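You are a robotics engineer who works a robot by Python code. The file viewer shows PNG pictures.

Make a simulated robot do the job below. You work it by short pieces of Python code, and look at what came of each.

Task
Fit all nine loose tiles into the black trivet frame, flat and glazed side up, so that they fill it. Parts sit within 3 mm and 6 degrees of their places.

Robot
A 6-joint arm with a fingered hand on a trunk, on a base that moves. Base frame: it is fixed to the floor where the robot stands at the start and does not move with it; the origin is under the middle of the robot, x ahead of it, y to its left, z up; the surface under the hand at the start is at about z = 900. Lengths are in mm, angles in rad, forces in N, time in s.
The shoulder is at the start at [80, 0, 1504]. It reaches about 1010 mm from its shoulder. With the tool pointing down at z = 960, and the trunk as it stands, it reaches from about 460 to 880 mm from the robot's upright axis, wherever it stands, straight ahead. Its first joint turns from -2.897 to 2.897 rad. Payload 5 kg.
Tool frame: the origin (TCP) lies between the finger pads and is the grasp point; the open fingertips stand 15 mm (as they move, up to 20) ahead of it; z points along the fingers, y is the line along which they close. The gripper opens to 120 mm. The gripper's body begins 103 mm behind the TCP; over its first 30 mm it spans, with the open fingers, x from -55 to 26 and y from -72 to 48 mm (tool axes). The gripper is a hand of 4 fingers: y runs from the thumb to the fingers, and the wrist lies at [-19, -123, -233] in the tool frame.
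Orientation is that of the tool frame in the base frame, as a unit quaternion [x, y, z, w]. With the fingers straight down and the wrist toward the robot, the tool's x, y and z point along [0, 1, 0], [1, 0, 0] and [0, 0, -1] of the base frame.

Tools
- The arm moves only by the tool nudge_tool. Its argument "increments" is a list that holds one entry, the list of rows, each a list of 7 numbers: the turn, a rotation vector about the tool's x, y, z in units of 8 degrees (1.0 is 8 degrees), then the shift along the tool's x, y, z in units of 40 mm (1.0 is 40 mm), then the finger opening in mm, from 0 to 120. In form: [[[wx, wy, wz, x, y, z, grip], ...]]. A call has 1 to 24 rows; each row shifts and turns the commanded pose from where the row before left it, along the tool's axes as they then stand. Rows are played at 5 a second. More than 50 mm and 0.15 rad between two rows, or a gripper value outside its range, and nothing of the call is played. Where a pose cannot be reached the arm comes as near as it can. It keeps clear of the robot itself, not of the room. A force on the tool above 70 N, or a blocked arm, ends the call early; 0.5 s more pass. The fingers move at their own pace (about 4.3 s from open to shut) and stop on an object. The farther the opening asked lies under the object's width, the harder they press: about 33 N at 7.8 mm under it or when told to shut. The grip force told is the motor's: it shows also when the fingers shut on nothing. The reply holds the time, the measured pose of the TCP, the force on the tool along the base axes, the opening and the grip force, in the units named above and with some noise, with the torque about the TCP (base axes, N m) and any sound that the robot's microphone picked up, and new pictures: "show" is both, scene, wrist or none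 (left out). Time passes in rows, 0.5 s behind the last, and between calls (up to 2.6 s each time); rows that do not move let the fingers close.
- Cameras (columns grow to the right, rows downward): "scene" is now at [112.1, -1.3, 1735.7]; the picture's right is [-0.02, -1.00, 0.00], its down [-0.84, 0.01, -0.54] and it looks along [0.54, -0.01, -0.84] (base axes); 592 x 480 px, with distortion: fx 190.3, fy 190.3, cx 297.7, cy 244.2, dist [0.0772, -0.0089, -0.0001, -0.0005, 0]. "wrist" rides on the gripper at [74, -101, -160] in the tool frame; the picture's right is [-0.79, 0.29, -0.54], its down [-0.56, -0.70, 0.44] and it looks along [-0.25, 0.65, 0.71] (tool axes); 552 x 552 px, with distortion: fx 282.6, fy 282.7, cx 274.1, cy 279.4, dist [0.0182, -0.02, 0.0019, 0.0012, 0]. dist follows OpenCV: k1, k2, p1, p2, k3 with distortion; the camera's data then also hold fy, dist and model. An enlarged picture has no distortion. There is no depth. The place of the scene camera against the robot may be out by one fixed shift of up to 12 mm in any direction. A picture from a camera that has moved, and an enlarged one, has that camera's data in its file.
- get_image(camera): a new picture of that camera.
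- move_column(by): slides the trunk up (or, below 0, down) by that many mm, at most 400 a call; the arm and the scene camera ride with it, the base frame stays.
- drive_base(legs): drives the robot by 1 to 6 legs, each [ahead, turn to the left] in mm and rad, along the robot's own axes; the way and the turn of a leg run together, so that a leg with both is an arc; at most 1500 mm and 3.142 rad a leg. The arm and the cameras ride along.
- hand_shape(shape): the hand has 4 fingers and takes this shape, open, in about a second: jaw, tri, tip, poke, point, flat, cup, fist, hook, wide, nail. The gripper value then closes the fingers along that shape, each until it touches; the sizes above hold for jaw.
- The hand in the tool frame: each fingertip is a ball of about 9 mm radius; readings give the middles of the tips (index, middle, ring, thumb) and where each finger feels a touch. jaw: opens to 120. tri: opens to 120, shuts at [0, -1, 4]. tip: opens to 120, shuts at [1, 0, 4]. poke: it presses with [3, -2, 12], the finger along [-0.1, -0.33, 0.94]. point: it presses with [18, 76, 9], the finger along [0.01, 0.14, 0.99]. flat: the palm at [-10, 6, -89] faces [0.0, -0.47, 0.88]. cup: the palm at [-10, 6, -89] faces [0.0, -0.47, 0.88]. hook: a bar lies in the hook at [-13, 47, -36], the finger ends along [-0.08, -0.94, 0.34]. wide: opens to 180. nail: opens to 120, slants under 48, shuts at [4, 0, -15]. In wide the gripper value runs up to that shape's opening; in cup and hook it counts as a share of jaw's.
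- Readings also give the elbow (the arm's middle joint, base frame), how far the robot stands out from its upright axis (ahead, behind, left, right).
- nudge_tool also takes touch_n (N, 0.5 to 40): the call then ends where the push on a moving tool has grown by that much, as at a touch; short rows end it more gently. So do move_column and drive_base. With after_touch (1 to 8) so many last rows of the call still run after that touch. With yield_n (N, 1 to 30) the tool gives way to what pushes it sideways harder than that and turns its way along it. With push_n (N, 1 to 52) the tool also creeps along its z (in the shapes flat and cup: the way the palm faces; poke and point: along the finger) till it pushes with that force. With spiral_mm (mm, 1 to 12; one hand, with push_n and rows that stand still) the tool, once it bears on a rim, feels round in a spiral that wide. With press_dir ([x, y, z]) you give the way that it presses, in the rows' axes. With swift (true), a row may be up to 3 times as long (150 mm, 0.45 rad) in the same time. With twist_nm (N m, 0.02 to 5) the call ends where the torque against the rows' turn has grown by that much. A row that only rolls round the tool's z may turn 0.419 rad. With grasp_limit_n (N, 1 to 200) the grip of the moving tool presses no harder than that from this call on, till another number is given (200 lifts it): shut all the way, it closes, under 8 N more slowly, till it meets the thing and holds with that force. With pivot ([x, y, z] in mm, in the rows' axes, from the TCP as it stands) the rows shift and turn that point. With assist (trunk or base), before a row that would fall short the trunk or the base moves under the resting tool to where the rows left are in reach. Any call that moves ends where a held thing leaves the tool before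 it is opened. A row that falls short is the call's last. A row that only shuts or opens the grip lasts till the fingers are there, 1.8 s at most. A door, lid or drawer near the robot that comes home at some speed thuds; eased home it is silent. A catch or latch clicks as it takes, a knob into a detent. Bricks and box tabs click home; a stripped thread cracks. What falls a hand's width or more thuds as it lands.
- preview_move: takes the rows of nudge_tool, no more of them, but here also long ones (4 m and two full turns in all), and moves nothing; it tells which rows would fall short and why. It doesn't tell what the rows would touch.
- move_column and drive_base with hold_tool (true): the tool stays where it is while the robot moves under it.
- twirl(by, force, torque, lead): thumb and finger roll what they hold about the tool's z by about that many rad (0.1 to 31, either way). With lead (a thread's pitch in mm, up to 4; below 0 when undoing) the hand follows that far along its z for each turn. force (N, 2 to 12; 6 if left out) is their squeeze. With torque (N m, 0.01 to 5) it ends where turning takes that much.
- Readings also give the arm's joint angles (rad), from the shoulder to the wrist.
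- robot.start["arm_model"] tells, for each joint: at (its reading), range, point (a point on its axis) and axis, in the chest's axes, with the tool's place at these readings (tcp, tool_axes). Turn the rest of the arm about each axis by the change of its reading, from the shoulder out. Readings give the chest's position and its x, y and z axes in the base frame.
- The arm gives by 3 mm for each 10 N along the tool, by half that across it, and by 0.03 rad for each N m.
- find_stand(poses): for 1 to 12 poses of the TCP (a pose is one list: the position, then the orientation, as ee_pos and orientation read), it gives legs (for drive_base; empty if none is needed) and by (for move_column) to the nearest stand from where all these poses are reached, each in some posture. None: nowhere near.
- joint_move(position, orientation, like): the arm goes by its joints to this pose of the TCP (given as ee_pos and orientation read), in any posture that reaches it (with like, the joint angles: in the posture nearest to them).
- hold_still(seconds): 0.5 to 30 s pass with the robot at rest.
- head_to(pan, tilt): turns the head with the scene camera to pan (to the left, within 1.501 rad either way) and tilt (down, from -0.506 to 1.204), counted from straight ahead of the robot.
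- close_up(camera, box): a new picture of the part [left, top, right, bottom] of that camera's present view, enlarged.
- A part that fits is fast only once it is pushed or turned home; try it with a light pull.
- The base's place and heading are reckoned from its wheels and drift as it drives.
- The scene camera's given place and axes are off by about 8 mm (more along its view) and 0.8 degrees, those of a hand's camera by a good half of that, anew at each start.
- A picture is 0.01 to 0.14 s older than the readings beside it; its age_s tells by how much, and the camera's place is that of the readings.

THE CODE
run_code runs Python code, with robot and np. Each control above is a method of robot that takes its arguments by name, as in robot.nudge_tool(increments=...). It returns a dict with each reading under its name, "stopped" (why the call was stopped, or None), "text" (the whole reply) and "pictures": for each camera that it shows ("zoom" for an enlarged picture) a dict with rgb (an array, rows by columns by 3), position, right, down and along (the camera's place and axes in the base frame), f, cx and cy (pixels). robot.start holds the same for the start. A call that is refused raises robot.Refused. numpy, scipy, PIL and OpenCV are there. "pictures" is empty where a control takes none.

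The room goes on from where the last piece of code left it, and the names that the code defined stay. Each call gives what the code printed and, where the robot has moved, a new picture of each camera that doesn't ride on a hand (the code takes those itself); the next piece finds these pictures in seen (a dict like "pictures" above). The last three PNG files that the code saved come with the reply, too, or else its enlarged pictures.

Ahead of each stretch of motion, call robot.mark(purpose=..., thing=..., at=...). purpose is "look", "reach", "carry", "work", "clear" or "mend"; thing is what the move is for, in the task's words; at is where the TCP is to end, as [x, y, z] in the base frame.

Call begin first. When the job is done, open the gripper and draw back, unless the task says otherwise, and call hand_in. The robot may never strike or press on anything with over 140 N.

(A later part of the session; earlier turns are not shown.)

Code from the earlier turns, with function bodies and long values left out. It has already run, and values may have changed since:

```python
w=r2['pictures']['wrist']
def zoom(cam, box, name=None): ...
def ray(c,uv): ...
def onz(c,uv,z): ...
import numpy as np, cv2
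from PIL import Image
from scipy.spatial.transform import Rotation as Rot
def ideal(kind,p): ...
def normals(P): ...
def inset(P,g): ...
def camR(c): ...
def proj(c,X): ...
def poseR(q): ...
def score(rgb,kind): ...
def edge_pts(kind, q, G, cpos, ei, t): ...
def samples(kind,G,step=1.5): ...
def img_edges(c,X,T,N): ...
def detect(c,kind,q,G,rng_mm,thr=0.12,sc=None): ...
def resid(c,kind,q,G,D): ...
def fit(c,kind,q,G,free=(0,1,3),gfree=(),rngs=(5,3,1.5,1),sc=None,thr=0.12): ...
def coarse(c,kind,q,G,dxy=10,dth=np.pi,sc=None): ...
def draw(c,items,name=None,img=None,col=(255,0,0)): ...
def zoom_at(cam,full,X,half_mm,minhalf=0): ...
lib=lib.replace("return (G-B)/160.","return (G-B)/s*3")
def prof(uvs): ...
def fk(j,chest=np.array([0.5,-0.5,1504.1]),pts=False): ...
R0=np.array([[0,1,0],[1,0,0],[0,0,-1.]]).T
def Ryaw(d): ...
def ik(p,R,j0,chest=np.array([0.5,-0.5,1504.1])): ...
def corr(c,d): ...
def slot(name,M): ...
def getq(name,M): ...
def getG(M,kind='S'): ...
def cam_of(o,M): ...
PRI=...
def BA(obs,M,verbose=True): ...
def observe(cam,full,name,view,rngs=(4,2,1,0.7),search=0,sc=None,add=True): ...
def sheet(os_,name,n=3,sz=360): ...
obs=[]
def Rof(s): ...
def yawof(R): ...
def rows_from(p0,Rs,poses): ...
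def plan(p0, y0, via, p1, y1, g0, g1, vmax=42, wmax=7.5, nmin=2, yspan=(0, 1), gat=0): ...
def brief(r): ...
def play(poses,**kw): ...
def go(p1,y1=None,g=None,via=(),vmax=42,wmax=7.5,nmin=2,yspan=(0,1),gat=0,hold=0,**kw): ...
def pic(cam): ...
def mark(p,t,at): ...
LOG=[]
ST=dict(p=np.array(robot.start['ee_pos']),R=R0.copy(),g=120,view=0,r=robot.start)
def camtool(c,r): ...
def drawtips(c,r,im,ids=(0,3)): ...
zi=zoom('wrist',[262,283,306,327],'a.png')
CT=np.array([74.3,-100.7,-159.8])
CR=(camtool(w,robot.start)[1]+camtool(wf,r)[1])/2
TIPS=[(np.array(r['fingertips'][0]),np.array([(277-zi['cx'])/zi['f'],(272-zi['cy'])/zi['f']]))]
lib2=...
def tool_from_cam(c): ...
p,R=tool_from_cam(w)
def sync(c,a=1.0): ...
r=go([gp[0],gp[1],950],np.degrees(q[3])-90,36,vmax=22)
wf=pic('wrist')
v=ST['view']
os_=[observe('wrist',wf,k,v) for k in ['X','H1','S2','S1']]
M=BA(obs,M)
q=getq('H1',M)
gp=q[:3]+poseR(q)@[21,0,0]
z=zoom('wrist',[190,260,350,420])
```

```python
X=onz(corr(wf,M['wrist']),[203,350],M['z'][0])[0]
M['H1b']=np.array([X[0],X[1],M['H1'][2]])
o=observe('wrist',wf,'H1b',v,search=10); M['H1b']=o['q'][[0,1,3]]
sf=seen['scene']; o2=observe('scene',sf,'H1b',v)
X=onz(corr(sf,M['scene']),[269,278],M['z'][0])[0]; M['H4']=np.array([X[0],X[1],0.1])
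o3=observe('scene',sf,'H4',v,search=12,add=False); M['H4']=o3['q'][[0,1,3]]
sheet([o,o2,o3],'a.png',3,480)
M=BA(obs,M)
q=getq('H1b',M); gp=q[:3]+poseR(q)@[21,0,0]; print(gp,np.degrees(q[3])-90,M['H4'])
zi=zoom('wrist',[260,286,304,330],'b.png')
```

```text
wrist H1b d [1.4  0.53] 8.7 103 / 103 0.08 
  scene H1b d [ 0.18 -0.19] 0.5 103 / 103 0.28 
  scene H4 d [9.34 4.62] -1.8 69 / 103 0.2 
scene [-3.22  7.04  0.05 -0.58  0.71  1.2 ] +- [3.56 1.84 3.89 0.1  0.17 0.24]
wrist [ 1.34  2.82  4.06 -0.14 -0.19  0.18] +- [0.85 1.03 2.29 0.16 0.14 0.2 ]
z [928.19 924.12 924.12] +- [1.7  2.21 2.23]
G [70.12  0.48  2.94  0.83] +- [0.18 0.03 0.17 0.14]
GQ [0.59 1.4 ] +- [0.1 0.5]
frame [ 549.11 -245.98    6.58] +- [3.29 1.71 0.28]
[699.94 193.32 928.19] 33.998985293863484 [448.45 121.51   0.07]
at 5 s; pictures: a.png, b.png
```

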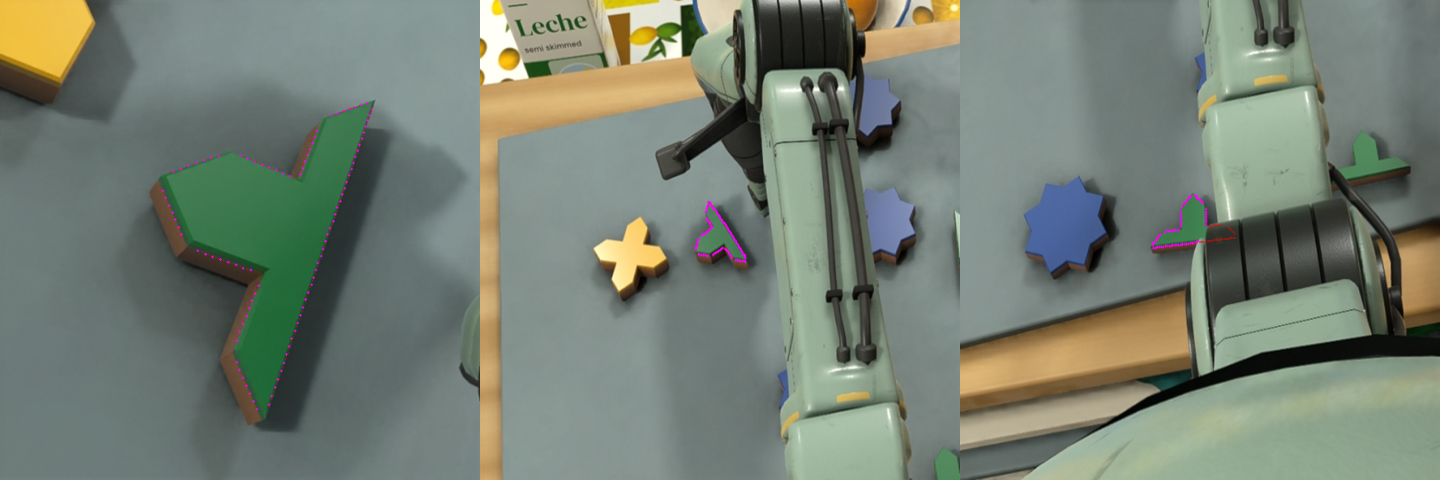

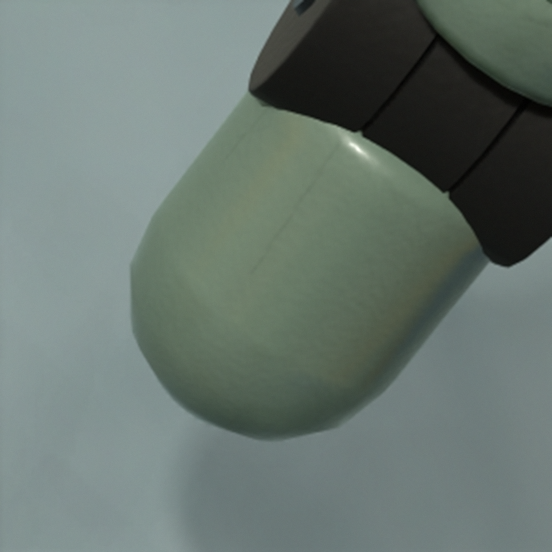

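```python
TIPS.append((np.array(r['fingertips'][0]),np.array([(277-zi['cx'])/zi['f'],(292-zi['cy'])/zi['f']])))
M=BA(obs,M,False)
q=getq('H1b',M); gp=q[:3]+poseR(q)@[21,0,0]
mark('mend','green half-cross tile',gp)
r=go([gp[0],gp[1],946],np.degrees(q[3])-90,36,via=[[gp[0]+8,gp[1]-6,953]],vmax=22)
wf=pic('wrist'); sync(wf,0.5); v=ST['view']
os_=[observe('wrist',wf,k,v) for k in ['X','H1b','S2','S3']]
sheet(os_,'a.png',2,480)
M=BA(obs,M); print([(o['name'],round(float(o['e']),2)) for o in obs[-4:]])
q=getq('H1b',M); gp=q[:3]+poseR(q)@[21,0,0]; print(gp,np.degrees(q[3])-90, r['fingertips'])
```

```text
t 6.3 pos [699.3, 193.8, 947.1] yaw 34.46 tilt [-0.05 -0.1 ] F [-0.2, 0.2, 0.7] w 34.0 gf 0.0 stop None
   cmd [700.17 194.1  946.  ] 33.97 err [-0.87 -0.3   1.1 ]
   cam-tcp [697.36 195.4  947.21] 34.25 tilt [-0.03  0.19] d [-2.8   1.3   1.21] 0.28
  wrist X d [-1.95  0.92] 0.3 90 / 120 0.26 
  wrist H1b d [1.78 6.37] 22.6 19 / 103 0.17 REJ
  wrist S2 d [-2.17 -0.05] -0.1 69 / 128 0.09 
scene [ 0.11  6.36 -0.8  -0.6   0.54  0.97] +- [2.8  1.63 3.01 0.1  0.15 0.19]
wrist [ 2.28  2.66  3.14 -0.13 -0.41 -0.02] +- [0.61 0.75 1.64 0.13 0.11 0.15]
z [929.42 924.74 924.74] +- [1.23 1.87 1.89]
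G [70.13  0.47  2.91  0.85] +- [0.16 0.03 0.16 0.14]
GQ [0.59 1.45] +- [0.1 0.5]
frame [ 550.26 -246.9     6.86] +- [2.32 1.34 0.22]
[('H1b', 0.06), ('H1b', 0.36), ('X', 0.31), ('S2', 0.08)]
[698.67 193.18 929.42] 34.25375316748644 [[0.1, 27.4, 4.7], [-11.9, -3.1, -55.9], [-31.8, -8.3, -64.8], [0.2, -27.9, 4.2]]
at 6 s; pictures: scene, a.png
```

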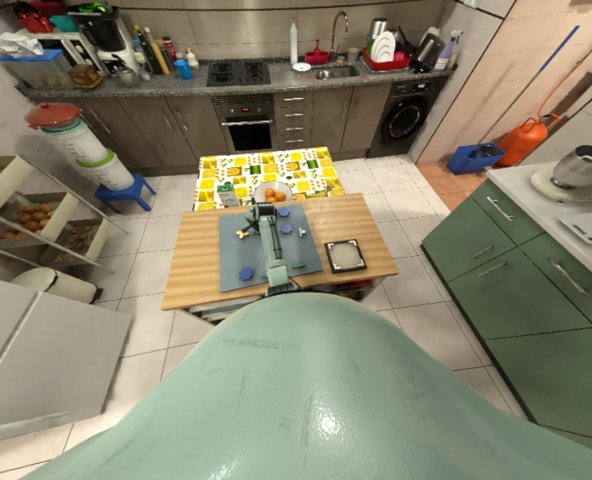

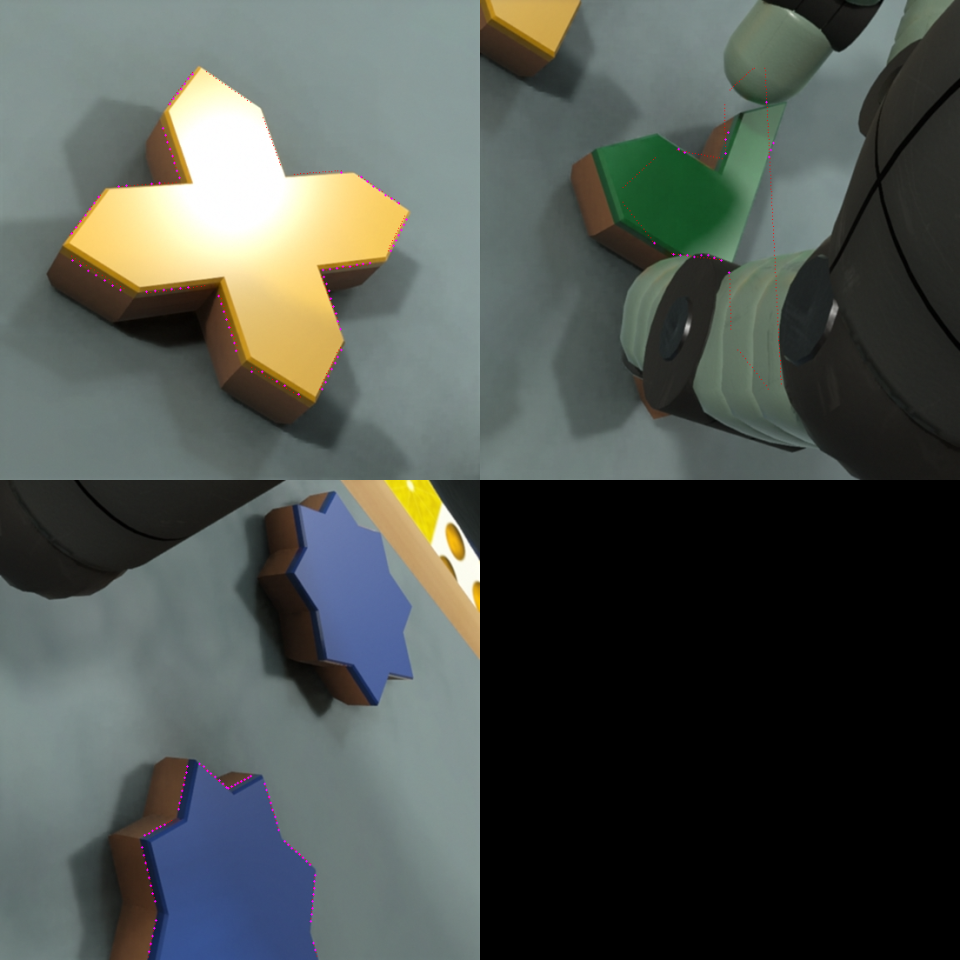

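```python
WV={}
for o in obs:
    if o['cam']=='wrist': WV[o['view']]=dict(o['c'])
RS={0:robot.start}; RS.update({l[0]:l[3] for l in LOG})
for v_ in WV:
    rr=RS[v_]; pf,Rf=fk(rr['joint angles'],np.array(rr['chest position'])); pc,Rc=tool_from_cam(WV[v_]); pe=np.array(rr['ee_pos'])
    print(v_,pe,'cam-ee',pc-pe,np.degrees(Rot.from_matrix(Rc@Rof(rr).T).as_rotvec()),'fk-ee',pf-pe,np.degrees(Rot.from_matrix(Rf@Rof(rr).T).as_rotvec()),camtool(WV[v_],rr)[0])
```

```text
0 [ 673.7  238.5 1136.7] cam-ee [ 1.14 -0.06  0.62] [ 0.02 -0.03  0.05] fk-ee [ 0.32 -0.02  0.28] [0.02 0.04 0.06] [  74.1  -99.7 -160.4]
1 [ 753.6  157.3 1015.3] cam-ee [-0.24  0.56 -0.85] [-0.03  0.02 -0.05] fk-ee [-0.02  0.84  0.18] [-0.1   0.08  0.06] [  75.05 -100.53 -158.98]
2 [748.1 154.7 948.7] cam-ee [ 0.39 -0.14  0.32] [-0.01 -0.11 -0.12] fk-ee [ 0.35 -1.14  2.  ] [-0.1  -0.02 -0.05] [  74.38 -100.52 -159.88]
3 [699.3 193.8 947.1] cam-ee [-1.94  1.6   0.11] [ 0.29 -0.02 -0.21] fk-ee [0.36 0.24 0.47] [ 0.11 -0.11 -0.1 ] [  76.44 -101.63 -159.89]
at 6 s; pictures: none, as the robot has not moved
```

```python
CR=Rot.from_matrix(np.array([camtool(WV[k],RS[k])[1] for k in WV])).mean().as_matrix(); CT=np.array([74.3,-100.7,-159.8])
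lib4=r'''
def fuse(rr,c):
    pf,Rf=fk(rr['joint angles'],np.array(rr['chest position'])); pc,Rc=tool_from_cam(c)
    return 0.5*np.array(rr['ee_pos'])+0.25*pc+0.25*pf, Rot.from_matrix(np.array([Rof(rr),Rc,Rf])).mean().as_matrix()
def setcam(c,p,R):
    c['position']=p+R@CT; c['right'],c['down'],c['along']=(R@CR).T; return c
def toolcam(c): return corr(setcam(dict(c),np.zeros(3),np.eye(3)),M['wrist'])
def handmask(c,rr):
    ct=toolcam(c); m=np.zeros(c['rgb'].shape[:2],np.uint8); s=c['f']/282.6
    def U(u): return tuple(int(v) for v in ((np.array(u)-[274.1,279.4])*s+[c['cx'],c['cy']]))
    for i,end,k in ((3,(335,395),1.12),(0,(345,238),1.08)):
        X=np.array(rr['fingertips'][i]); u=tuple(int(v) for v in proj(ct,X)[0]); rad=9.4*k*c['f']/((X-ct['position'])@ct['along'])
        cv2.line(m,u,U(end),1,int(2*rad))
    cv2.fillPoly(m,[np.array([U(u) for u in [(283,375),(297,355),(304,322),(328,290),(347,215),(370,185),(552,200),(552,490),(480,430),(440,362),(335,428),(295,420)]])],1)
    return m
def cur():
    v=ST['view']
    if v not in FU: FU[v]=fuse(ST['r'],robot.get_image(camera='wrist')['pictures']['wrist'])
    return FU[v]
def prep(c,cam):
    if cam=='wrist': setcam(c,*cur()); c['mask']=handmask(c,ST['r'])
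    return c
def pic(cam): return prep(robot.get_image(camera=cam)['pictures'][cam],cam)
def zoom(cam,box,name=None):
    z=prep(robot.close_up(camera=cam,box=box)['pictures']['zoom'],cam)
    if name: Image.fromarray(z['rgb']).save(name)
    return z
def best_tcp():
    p,R=cur(); k='vw%d'%ST['view']
    if k in M: return tool_from_cam(corr(setcam({},p,R),M[k]))
    return p,R
def sync(a=1.0):
    p,R=best_tcp(); d=p-ST['p']; dy=yawof(R)-yawof(ST['R'])
    print('   tcp',p,'%.2f'%yawof(R),'tilt',np.degrees(R[:2,2]),'d',d,'%.2f'%dy)
    ST['p']=ST['p']+a*d; ST['R']=Ryaw(yawof(ST['R'])+a*dy)
'''
open('lib4.py','w').write(lib4); exec(lib4)
lib=lib.replace("s=least_squares(lambda x: resid(c,kind,*un(x),D),np.r_[q[free],[G[k] for k in gf]],loss='cauchy',f_scale=r*0.2,x_scale='jac')",
 "sg=np.array([3,3,3,.06,.06,.06])[free]; s=least_squares(lambda x: np.r_[resid(c,kind,*un(x),D),np.tile((x[:len(free)]-q[free])/sg*0.1*r,4)],np.r_[q[free],[G[k] for k in gf]],loss='cauchy',f_scale=r*0.2,x_scale=np.r_[sg,[1.]*len(gf)])")
lib=lib.replace("if kind=='X': return (G-B)/s*3","if kind=='X': return (1.6*G-0.6*R-B)/s*3").replace("'X':0.35","'X':0.25")
open('lib.py','w').write(lib); exec(lib)
FU={k:fuse(RS[k],WV[k]) for k in WV}
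for o in obs:
    if o['cam']=='wrist': setcam(o['c'],*FU[o['view']])
lib2=lib2.replace("np.r_[[0.25]*3,[0.0012]*3]) if k[0]=='v'","np.r_[[0.5]*3,[0.0012]*3]*(1 if k[1:2]=='w' else 0.3)) if k[0]=='v'"); open('lib2.py','w').write(lib2); exec(lib2)
obs=[o for o in obs if o['view']!=3]
M=BA(obs,M,False)
for o in obs:
    if o['name']=='X':
        c=cam_of(o,M); c.pop('_scX',None); _,_,o['D'],e=fit(c,'X',getq('X',M),getG(M),rngs=(1.5,1,.7)); print(e)
wf=pic('wrist')
os_=[observe('wrist',wf,k,v) for k in ['X','H1b','S2','S1']]
sheet(os_,'a.png',2,480)
M=BA(obs,M); print([(o['name'],round(float(o['e']),2)) for o in obs]); print({k:M[k]*np.r_[1,1,1,57,57,57] for k in M if k[:2]=='vw'})
q=getq('H1b',M); gp=q[:3]+poseR(q)@[21,0,0]; print(gp,np.degrees(q[3])-90); sync()
```

```text
0.14291112499596276
0.17614291380557803
0.2143875934997924
  wrist X d [-0.92 -0.5 ] 0.2 88 / 120 0.23 
  wrist H1b d [-6.93  4.74] -0.3 64 / 103 0.09 
  wrist S2 d [-0.32 -0.79] -0.0 69 / 128 0.15 
  wrist S1 d [-3.74  2.  ] -1.5 4 / 128 9 REJ
scene [-0.85  5.03  4.09 -0.58  0.55  0.91] +- [3.17 1.73 3.88 0.08 0.16 0.22]
wrist [ 1.49  2.77  6.51  0.02 -0.35 -0.09] +- [0.65 0.82 2.1  0.15 0.13 0.18]
z [927.51 923.73 923.73] +- [1.57 2.1  2.12]
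G [69.96  0.49  3.04  0.84] +- [0.23 0.03 0.16 0.14]
GQ [0.57 1.35] +- [0.1  0.49]
frame [ 553.2  -245.66    6.91] +- [2.76 1.74 0.26]
[('S2', 0.21), ('S3', 0.11), ('H1', 0.17), ('H3', 0.04), ('Q0', 0.14), ('Q1', 0.14), ('Q2', 0.22), ('Q3', 0.14), ('X', 0.13), ('H2', 0.05), ('S3', 0.04), ('H1', 0.06), ('S2', 0.08), ('X', 0.19), ('H1', 0.11), ('S2', 0.04), ('S4', 0.11), ('X', 0.25), ('S2', 0.04), ('H1b', 0.06), ('H1b', 0.36), ('X', 0.21), ('H1b', 9.31), ('S2', 0.05)]
{'vw0': array([-0.04,  0.3 , -0.44, -0.03, -0.  ,  0.03]), 'vw1': array([-0.14,  0.08,  0.37,  0.  , -0.  , -0.03]), 'vw2': array([ 0.28, -0.03, -0.49,  0.04, -0.01, -0.05]), 'vw3': array([ 0.14, -0.15,  0.6 , -0.02,  0.02,  0.05])}
[701.19 193.54 927.51] 34.36929004798792
   tcp [699.41 194.33 946.93] 34.33 tilt [-0.03  0.02] d [ 0.65 -0.42  0.32] 0.22
at 6 s; pictures: a.png
```

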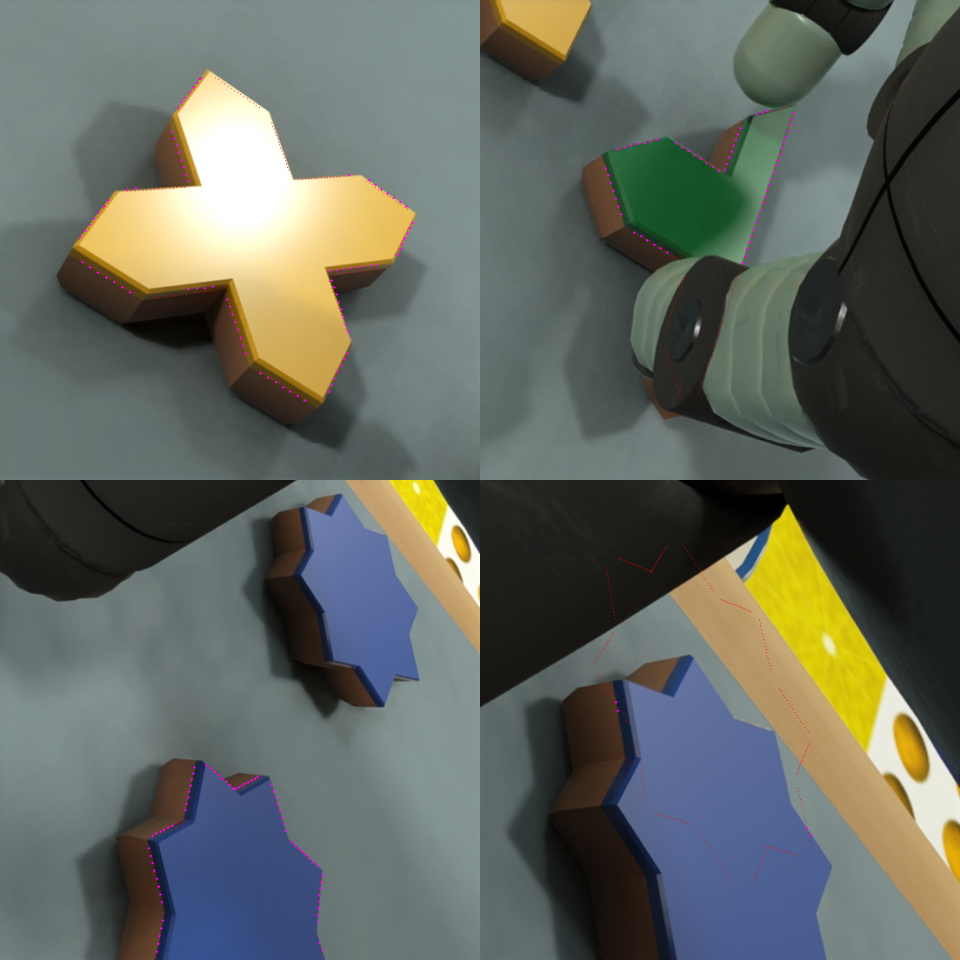

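```python
o=os_[1]; o['name']='H1c'; M['H1c']=o['q'][[0,1,3]]
obs=[o for o in obs if not(o['name']=='H1b' and o['cam']=='scene')]
M=BA(obs,M); sync()
q=getq('H1c',M); gp=q[:3]+poseR(q)@[21,0,0]; print(gp,np.degrees(q[3])-90)
mark('reach','green half-cross tile',gp)
r=go([gp[0],gp[1],gp[2]-0.5],np.degrees(q[3])-90,36,via=[[gp[0],gp[1],945],[gp[0],gp[1],940]],vmax=6,touch_n=4)
wf=pic('wrist'); v=ST['view']
os_=[observe('wrist',wf,k,v) for k in ['X','H1c','S2']]
sheet(os_,'a.png',3,480)
M=BA(obs,M); print([(o['name'],round(float(o['e']),2)) for o in obs[-4:]]); sync()
q=getq('H1c',M); gp=q[:3]+poseR(q)@[21,0,0]; print(gp,np.degrees(q[3])-90, r['fingertips'])
```

```text
scene [-0.27  4.76  4.05 -0.59  0.53  0.9 ] +- [3.17 1.74 3.89 0.08 0.16 0.22]
wrist [ 1.53  2.71  6.68 -0.   -0.37 -0.1 ] +- [0.65 0.82 2.1  0.15 0.13 0.18]
z [927.41 923.35 923.35] +- [1.57 2.09 2.11]
G [69.99  0.5   3.04  0.84] +- [0.23 0.03 0.16 0.14]
GQ [0.58 1.38] +- [0.1  0.49]
frame [ 553.57 -245.92    6.94] +- [2.76 1.74 0.26]
   tcp [699.4  194.32 946.93] 34.32 tilt [-0.03  0.02] d [-0.01 -0.01 -0.  ] -0.01
[695.09 198.8  927.41] 34.061130427638744
t 7.8 pos [694.0, 198.7, 928.1] yaw 33.90 tilt [0. 0.] F [0.2, -0.4, 0.6] w 34.1 gf 0.1 stop None
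   cmd [695.09 198.8  926.91] 34.06 err [-1.09 -0.1   1.19]
  wrist X d [0.21 1.02] -0.3 111 / 120 0.26 
  wrist H1c d [0.11 0.65] 0.2 64 / 103 0.12 
  wrist S2 d [0.13 0.2 ] -0.1 71 / 128 0.1 
scene [ 0.09  4.54  3.48 -0.6   0.51  0.88] +- [3.   1.68 3.58 0.08 0.15 0.21]
wrist [ 1.59  2.39  6.29 -0.08 -0.39 -0.12] +- [0.62 0.78 1.92 0.14 0.12 0.17]
z [928.05 923.2  923.2 ] +- [1.46 1.99 2.01]
G [70.03  0.53  3.13  0.86] +- [0.21 0.03 0.15 0.14]
GQ [0.58 1.41] +- [0.1  0.49]
frame [ 553.7  -246.08    6.97] +- [2.52 1.61 0.24]
[('S2', 0.05), ('X', 0.12), ('H1c', 0.11), ('S2', 0.07)]
   tcp [694.62 197.79 927.63] 33.81 tilt [-0.04  0.03] d [-0.47 -1.01  0.72] -0.26
[694.6  198.94 928.05] 34.10389236624147 [[0.1, 27.4, 4.7], [-11.9, -3.1, -55.9], [-31.8, -8.3, -64.8], [0.2, -27.9, 4.2]]
at 8 s; pictures: scene, a.png
```

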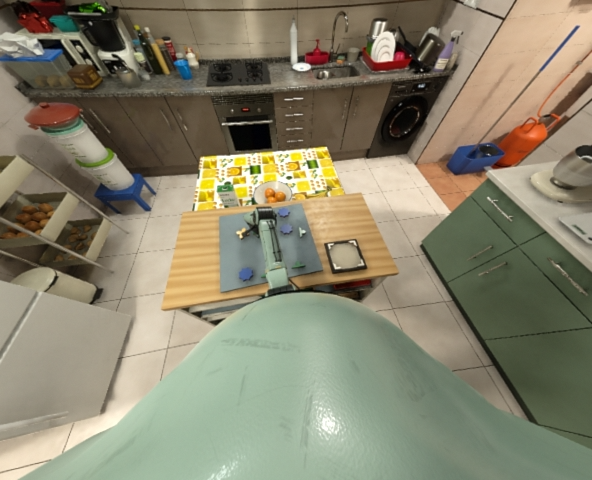

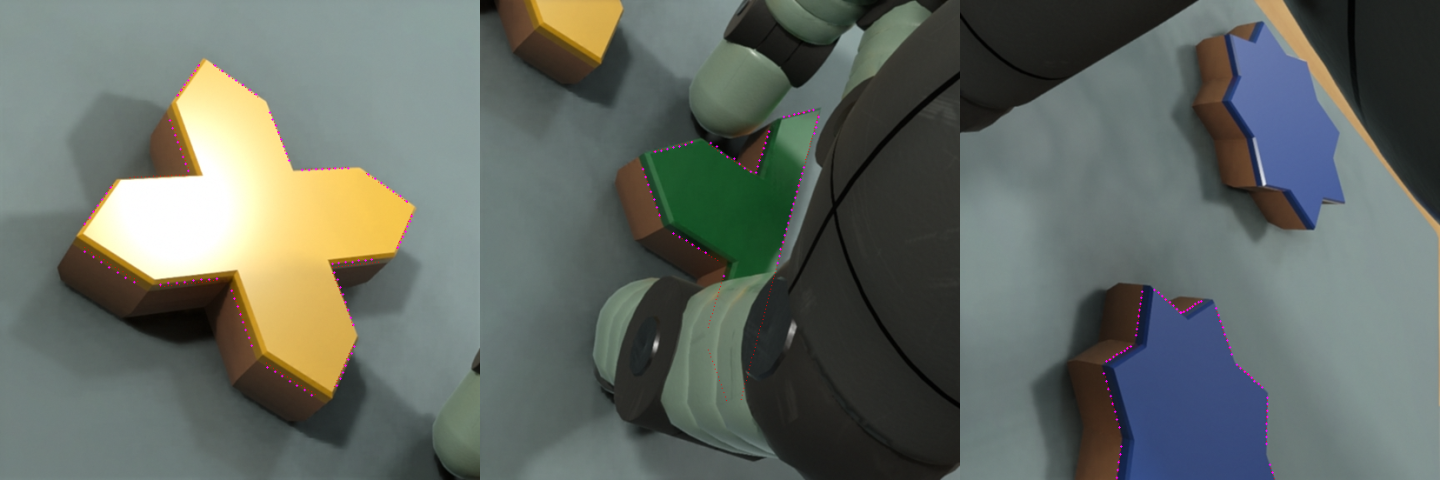

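```python
r=play([(ST['p'],ST['R'],0)],grasp_limit_n=10); print(r['text'])
wf=pic('wrist'); v=ST['view']
os_=[observe('wrist',wf,k,v,add=(k!='H1c')) for k in ['X','H1c','S2']]
HB=[215,280,335,400]
zref=zoom('wrist',HB,'b.png')
sheet(os_,'a.png',3,480)
M=BA(obs,M,False); sync(0.5)
```

```text
t 9.5 pos [694.8, 198.1, 927.4] yaw 33.90 tilt [0.05 0.1 ] F [0.8, 0.3, 2.6] w 14.3 gf 10.1 stop None
   cmd [694.62 197.79 927.63] 33.81 err [ 0.18  0.31 -0.23]
t: 9.5
ee_pos: [694.8, 198.1, 927.4]
orientation: [0.47, 0.882, 0.001, 0.0]
wrist_force: [0.8, 0.3, 2.6]
mean force: [0.68, 0.2, 1.83]
torque: [0.02, -0.03, -0.01]
grip_width: 14.3
gripper_force: 10.1
shape: tip
fingertips: [[1.7, 16.0, 4.9], [-10.5, -4.4, -61.6], [-33.2, -7.9, -70.8], [-0.1, -16.8, 2.0]]
touch: [[1.8, 10.9, 6.9], -, -, [-0.1, -10.0, 3.4]]
joint angles: [-0.213, 0.4, 0.0, 1.332, 0.25, -1.133, -0.412]
elbow: [271.4, 38.8, 1145.1]
joints allow a turn about the tool's z of: [1.92, -1.047]
trunk travel left (down, up): [-783.0, 57.0]
robot x, y, heading: [-1.0, 0.8, 0.001]
stands out: [761.0, 296.0, 338.0, 338.0]
chest position: [0.3, -0.6, 1504.1]
chest axes: [[1.0, 0.0, 0.0001], [0.0, 1.0, 0.0], [-0.0001, 0.0, 1.0]]
head pan, tilt: [-0.017, 0.998]
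  wrist X d [-0.42  0.17] -0.1 104 / 120 0.12 
  wrist H1c d [0.62 0.46] 2.2 43 / 103 0.09 
  wrist S2 d [-0.5   0.44] -0.0 70 / 128 0.07 
   tcp [695.14 197.89 927.53] 33.78 tilt [0.02 0.11] d [ 0.52  0.11 -0.1 ] -0.02
at 9 s; pictures: scene, b.png, a.png
```

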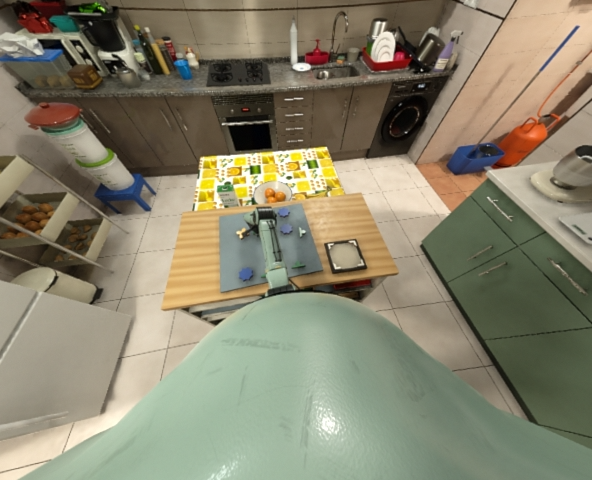

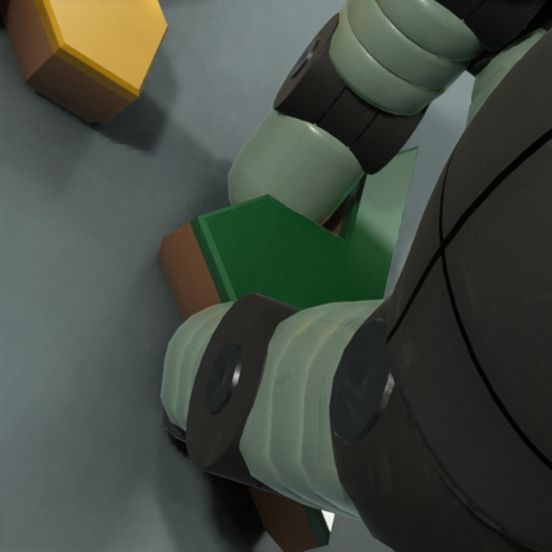

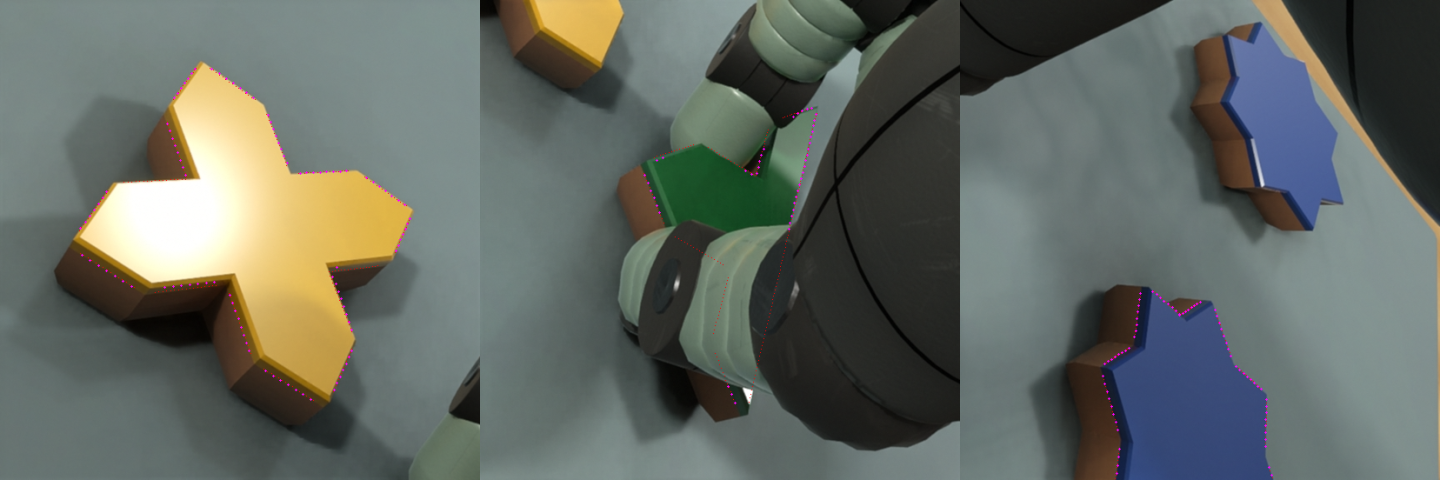

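```python
lib4=lib4.replace("        cv2.line(m,u,U(end),1,int(2*rad))","        if i==0 and rr['gripper_force']>2: u=tuple(int(a*0.65+0.35*b) for a,b in zip(u,U(end)))\n        cv2.line(m,u,U(end),1,int(2*rad))")
lib4+=r'''
def to_hand(q):
    p,R=best_tcp(); A=R0@R.T; return mk6(A@(q[:3]-p),A@poseR(q))
def to_world(qh,pR=None):
    p,R=best_tcp() if pR is None else pR; A=R@R0.T; return mk6(p+A@qh[:3],A@poseR(qh))
def mk6(p,R):
    u=R[:,2]; ax=np.cross([0,0,1],u); s=np.linalg.norm(ax); rv=ax*(np.arcsin(min(s,1))/s if s>1e-9 else 1)
    Z=Rot.from_rotvec(rv).as_matrix().T@R; return np.r_[p,np.arctan2(Z[1,0],Z[0,0]),rv[:2]]
def pq(q): return np.r_[q[:3],np.degrees(q[3:])]
def inhand(kind,qh,free=(0,1,3),rngs=(3,2,1,0.7),box=None,z=None):
    if z is None: z=zoom('wrist',box or [205,270,355,420])
    c=corr(setcam(dict(z),np.zeros(3),R0),M['wrist'])
    q,_,D,e=fit(c,kind,qh,getG(M),free=free,rngs=rngs); print('  inhand',pq(q),len(D['ei']),'/',D['n'],round(e,3))
    return dict(q=q,im=draw(c,[(kind,q,getG(M),D)]),z=z,D=D,c=c)
def tcp_for(qt,qh,yref):
    y=np.degrees(qt[3]-qh[3]); y=(y-yref+180)%360-180+yref
    return qt[:3]-Rot.from_euler('z',y,degrees=True).apply(qh[:3]),y
'''
open('lib4.py','w').write(lib4); exec(lib4)
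ih0=inhand('H',to_hand(os_[1]['q'])); qh=ih0['q']
ih6=inhand('H',qh,free=(0,1,2,3,4,5),rngs=(1,.7,.7,.7),z=ih0['z'])
pt,yt=tcp_for(slot('right',M),qh,0); print(pt,yt)
mark('carry','green half-cross tile',pt)
p=ST['p']
r=go([pt[0],pt[1],1000],yt,via=[[p[0],p[1],965],[p[0]-10,p[1]-40,1010],[pt[0]+10,pt[1]+50,1020]],vmax=36,yspan=(0.08,1))
print(r['fingertips'],r.get('touch'))
wf=pic('wrist'); v=ST['view']; Image.fromarray(wf['rgb']).save('b.png')
ih=inhand('H',qh); ih2=inhand('H',qh,free=(0,1,2,3,4,5),z=ih['z'],rngs=(3,2,1,.7,.7,.7))
os_=[observe('wrist',wf,k,v) for k in ['Q0','Q1','Q2','Q3']]
sheet([ih0,ih2]+os_,'a.png',3,440)
```

```text
inhand [  0.99 -20.32   0.55  92.74  -0.08   0.08] 54 / 103 0.133
  inhand [  3.56 -22.06  -3.13  93.19  -0.73  -2.21] 54 / 103 0.059
[ 559.91 -295.95  922.52] 4.269295797286702
t 13.6 pos [561.3, -295.4, 998.2] yaw 4.46 tilt [-0.07 -0.25] F [0.7, 0.1, -0.1] w 15.3 gf 10.2 stop None
   cmd [ 559.91 -295.95 1000.  ] 4.27 err [ 1.39  0.55 -1.8 ]
[[1.7, 16.0, 4.9], [-11.2, -2.2, -68.8], [-33.1, -5.3, -78.1], [-0.1, -16.8, 2.0]] [[0.6, 10.9, 4.9], None, None, [-0.4, -9.6, 2.9]]
  inhand [  1.23 -20.22   0.55  93.38  -0.08   0.08] 52 / 103 0.147
  inhand [  2.51 -21.38  -1.75  92.56   0.29   0.65] 54 / 103 0.046
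  wrist Q0 d [-3.44  1.62] 0.1 70 / 70 0.07 
  wrist Q1 d [-3.13  0.39] 0.0 63 / 70 0.06 
  wrist Q2 d [-1.77  0.81] 0.1 47 / 70 0.01 
  wrist Q3 d [-2.15  1.89] 0.1 65 / 70 0.03
at 14 s; pictures: scene, b.png, a.png
```

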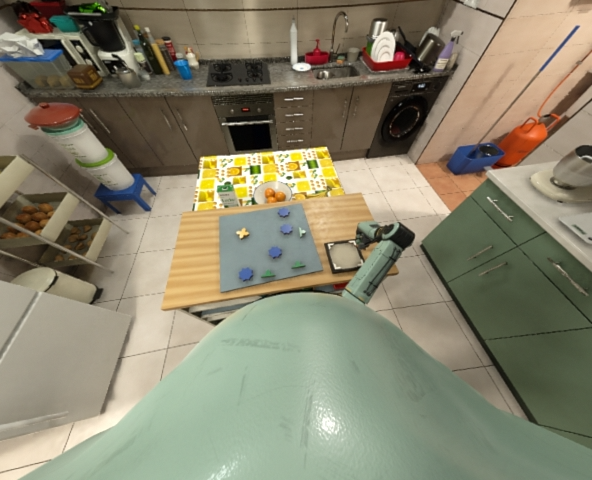

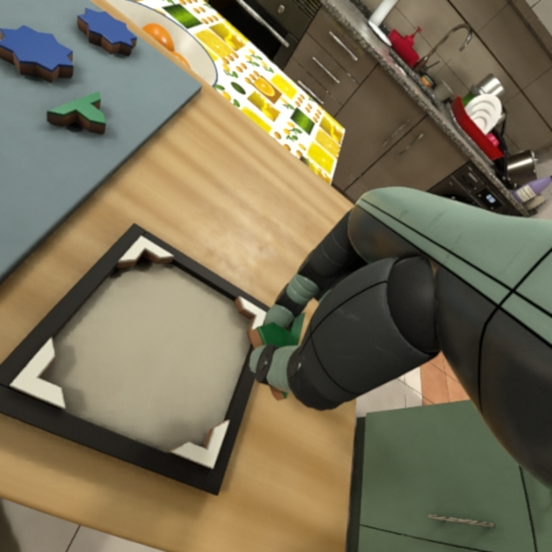

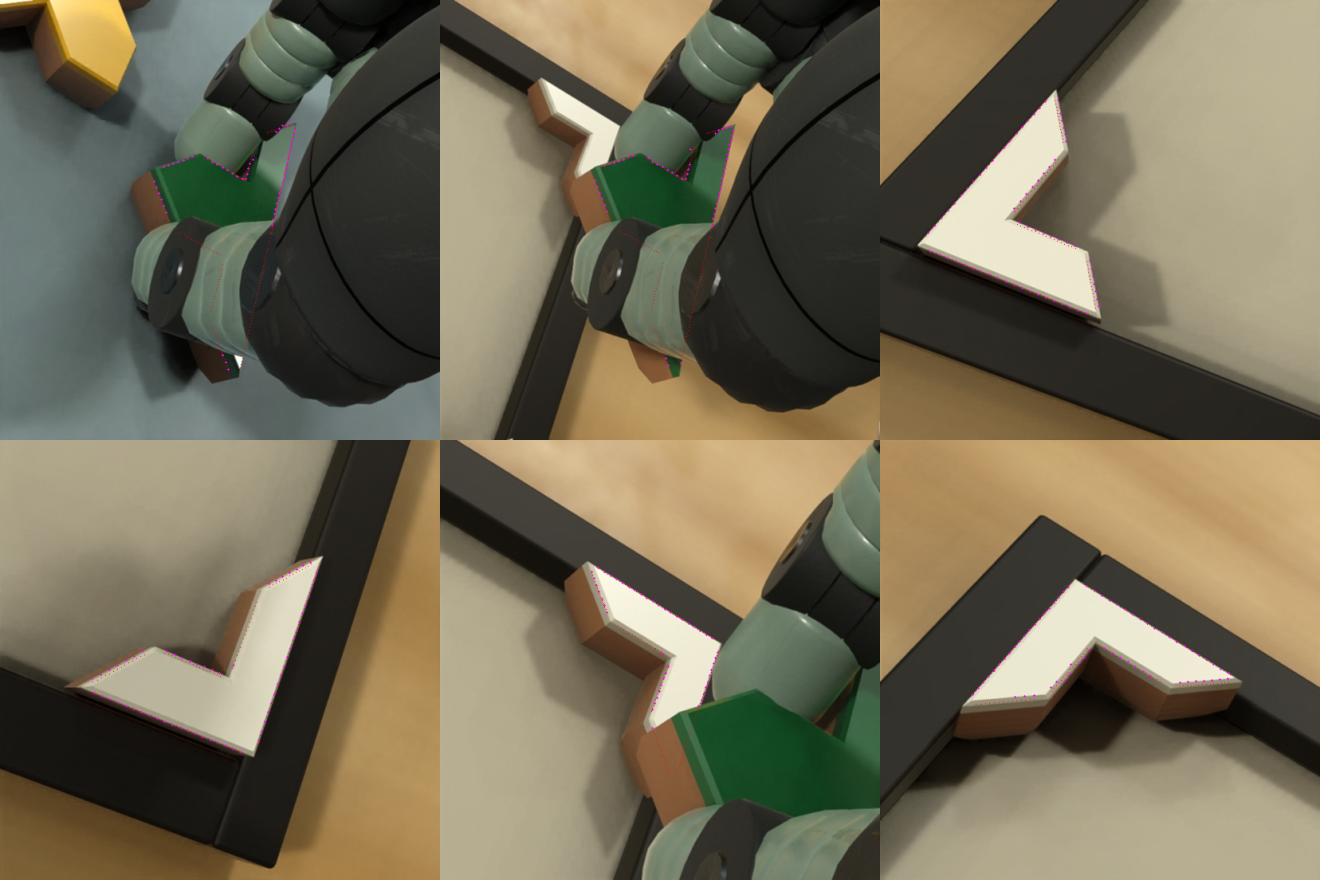

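```python
lib=lib.replace("    if kind=='Q': return np.minimum(G,B)/200.","    if kind=='Q': return np.minimum(G,B)/200.\n    if kind=='N': return np.minimum(np.clip((G/(R+1)-0.72)/0.25,0,1),np.clip((G-45)/55,0,1))")
lib=lib.replace("    g=-gaussian_filter1d(v,3","    if kind=='Q':\n        if '_scN' not in c: c['_scN']=gaussian_filter(score(c['rgb'],'N'),0.8)\n        v[k>0]=map_coordinates(c['_scN'],[pts[k>0][...,1],pts[k>0][...,0]],order=1,mode='nearest')\n    g=-gaussian_filter1d(v,3")
open('lib.py','w').write(lib); exec(lib)
sf=seen['scene']
os2=[observe('scene',sf,k,v,search=sr) for k,sr in [('S1',30),('S2',0),('S3',0),('S4',0),('H3',0),('H4',6),('Q0',0),('Q1',0),('Q3',0)]]
M['S1']=os2[0]['q'][[0,1,3]]; M['H4']=os2[5]['q'][[0,1,3]]
M=BA(obs,M,False)
os3=[observe('wrist',wf,k,v) for k in ['H2','S2','S1']]
def redetect(sel):
    for o in obs:
        if sel(o):
            c=cam_of(o,M); k=o['name'][0]; q_,_,o['D'],e=fit(c,k,getq(o['name'],M),getG(M,k),rngs=(2,1.2,.8)); o['im']=draw(c,[(k,getq(o['name'],M),getG(M,k),o['D'])])
M['GQ']=np.array([0.5,3.0]); PRI['GQ']=(np.array([0.5,3.]),np.array([0.3,.3]))
redetect(lambda o:o['name'][0]=='Q')
M=BA(obs,M); print([(o['cam'][0],o['name'],round(float(o['e']),2)) for o in obs if o['view']==v])
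redetect(lambda o:o['name'][0]=='Q')
sheet([o for o in obs if o['name'][0]=='Q' and o['cam']=='wrist'],'a.png',2,552)
print({k:M[k]*[1,1,57.3] for k in M if k[0] in 'SHX'})
```

```text
scene S1 d [-23.86 -13.11] -1.0 128 / 128 0.24 
  scene S2 d [-0.13  0.19] 0.0 128 / 128 0.25 
  scene S3 d [-0.11  0.13] 0.0 128 / 128 0.02 
  scene S4 d [-0.02  0.07] 0.1 128 / 128 0.01 
  scene H3 d [-0.18  0.13] 0.1 103 / 103 0.01 
  scene H4 d [ 1.91 -1.4 ] 0.5 103 / 103 0.02 
  scene Q0 d [-0.79  0.37] 0.1 70 / 70 0.21 
  scene Q1 d [-0.55  0.25] -0.2 61 / 70 0.2 
  scene Q3 d [-0.33  0.71] 0.2 70 / 70 0.25 
  wrist H2 d [-0.32  0.68] -0.0 101 / 103 0.04 
  wrist S2 d [-0.36  0.31] -0.0 121 / 128 0.02 
  wrist S1 d [-0.25 -0.01] 0.0 121 / 128 0.07 
scene [-4.94  5.02  2.69 -0.61  0.78  1.05] +- [1.2  1.01 1.51 0.05 0.06 0.06]
wrist [ 1.27  1.79  7.05 -0.25 -0.28  0.07] +- [0.49 0.52 1.43 0.05 0.05 0.06]
z [927.6  924.07 924.07] +- [1.33 1.34 1.37]
G [70.    0.52  3.15  0.83] +- [0.09 0.02 0.09 0.1 ]
GQ [0.48 3.  ] +- [0.03 0.16]
frame [ 551.39 -245.22    6.75] +- [1.03 0.72 0.07]
[('w', 'Q0', 0.05), ('w', 'Q1', 0.02), ('w', 'Q2', 0.08), ('w', 'Q3', 0.07), ('s', 'S1', 0.2), ('s', 'S2', 0.16), ('s', 'S3', 0.04), ('s', 'S4', 0.05), ('s', 'H3', 0.04), ('s', 'H4', 0.02), ('s', 'Q0', 0.12), ('s', 'Q1', 0.14), ('s', 'Q3', 0.04), ('w', 'H2', 0.06), ('w', 'S2', 0.05), ('w', 'S1', 0.09)]
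{'S1': array([831.12,  51.77,   3.29]), 'S2': array([715.4 ,  37.97, -22.76]), 'S3': array([576.29,  94.04, -17.02]), 'H1': array([758.32, 137.02, 115.32]), 'H2': array([689.62, -30.59, -86.48]), 'H3': array([491.48, -16.86,   8.43]), 'X': array([694.75, 263.13,  -9.97]), 'S4': array([467.28, 223.07, -12.97]), 'H1b': array([712.92, 176.45, 124.07]), 'H4': array([450.59, 121.65,   4.23]), 'H1c': array([706.65, 181.74, 123.83])}
at 14 s; pictures: a.png
```

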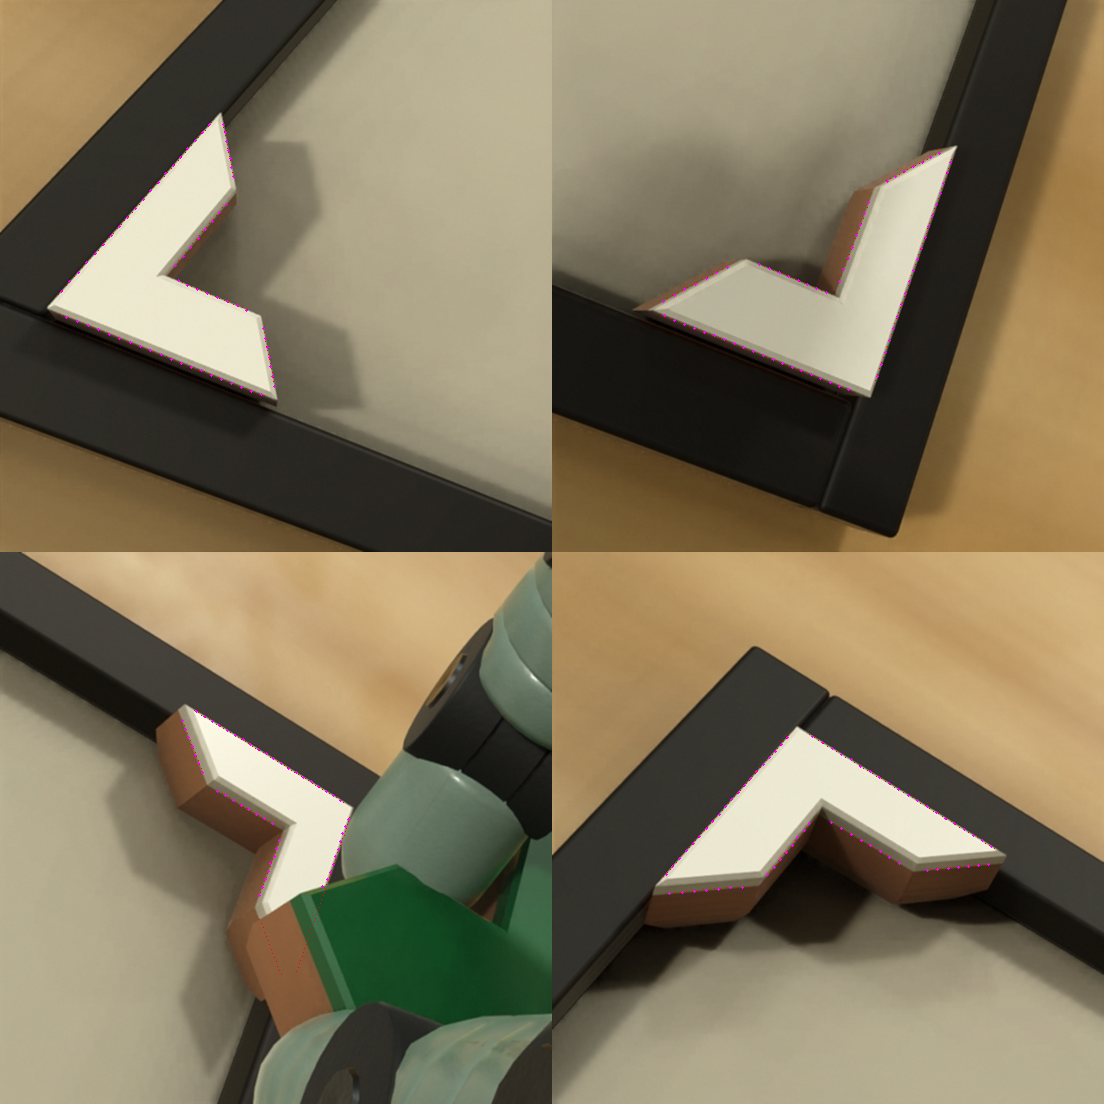

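```python
def tcp_of_view(v):
    return tool_from_cam(corr(setcam({},*FU[v]),M.get('vw%d'%v,np.zeros(6))))
qh[2]=M['z'][0]-tcp_of_view(5)[0][2]-0.3
ih=inhand('H',qh); qh=ih['q']; sync()
pt,yt=tcp_for(slot('right',M),qh,0); print(pt,yt)
r=go(pt+[0,0,20],yt,vmax=20)
wf=pic('wrist'); v=ST['view']
ih=inhand('H',qh); qh=ih['q']
os_=[observe('wrist',wf,k,v) for k in ['Q0','Q1','Q2','Q3','H2']]
sheet([ih]+os_,'a.png',3,440)
M=BA(obs,M); sync(); pt,yt=tcp_for(slot('right',M),qh,0); print(pt,yt)
zoom('scene',[318,222,384,278],'b.png');
```

```text
inhand [  1.77 -20.39  -0.3   93.    -0.08   0.08] 52 / 103 0.141
   tcp [ 561.53 -295.12  998.35] 4.47 tilt [-0.07 -0.09] d [ 1.62  0.84 -1.65] 0.20
[ 556.52 -294.51  924.38] 3.7468821978770563
t 15.0 pos [555.3, -294.2, 944.8] yaw 3.40 tilt [0.16 0.  ] F [-0.1, 0.3, -0.4] w 15.3 gf 9.9 stop None
   cmd [ 556.52 -294.51  944.38] 3.75 err [-1.22  0.31  0.42]
  inhand [  1.76 -20.38  -0.3   92.91  -0.08   0.08] 51 / 103 0.09
  wrist Q0 d [-0.17  0.2 ] -0.1 70 / 70 0.13 
  wrist Q1 d [-0.23 -0.49] -0.1 70 / 70 0.03 
  wrist Q2 d [ 0.28 -0.13] -0.5 28 / 70 0.06 
  wrist Q3 d [0.52 0.14] -0.0 70 / 70 0.15 
  wrist H2 d [0.89 0.79] -0.1 100 / 103 0.06 
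scene [-5.08  4.81  2.22 -0.62  0.79  1.06] +- [1.1  0.97 1.32 0.05 0.06 0.05]
wrist [ 1.18  1.8   6.94 -0.25 -0.26  0.07] +- [0.48 0.51 1.41 0.04 0.05 0.05]
z [927.75 924.44 924.44] +- [1.32 1.32 1.36]
G [70.01  0.52  3.15  0.82] +- [0.08 0.02 0.09 0.1 ]
GQ [0.5  3.19] +- [0.02 0.13]
frame [ 551.15 -245.25    6.72] +- [0.96 0.65 0.06]
   tcp [ 555.19 -293.77  944.3 ] 3.54 tilt [0.2  0.03] d [-1.33  0.74 -0.08] -0.21
[ 556.23 -294.57  924.75] 3.811032140188445
at 15 s; pictures: scene, a.png, b.png
```

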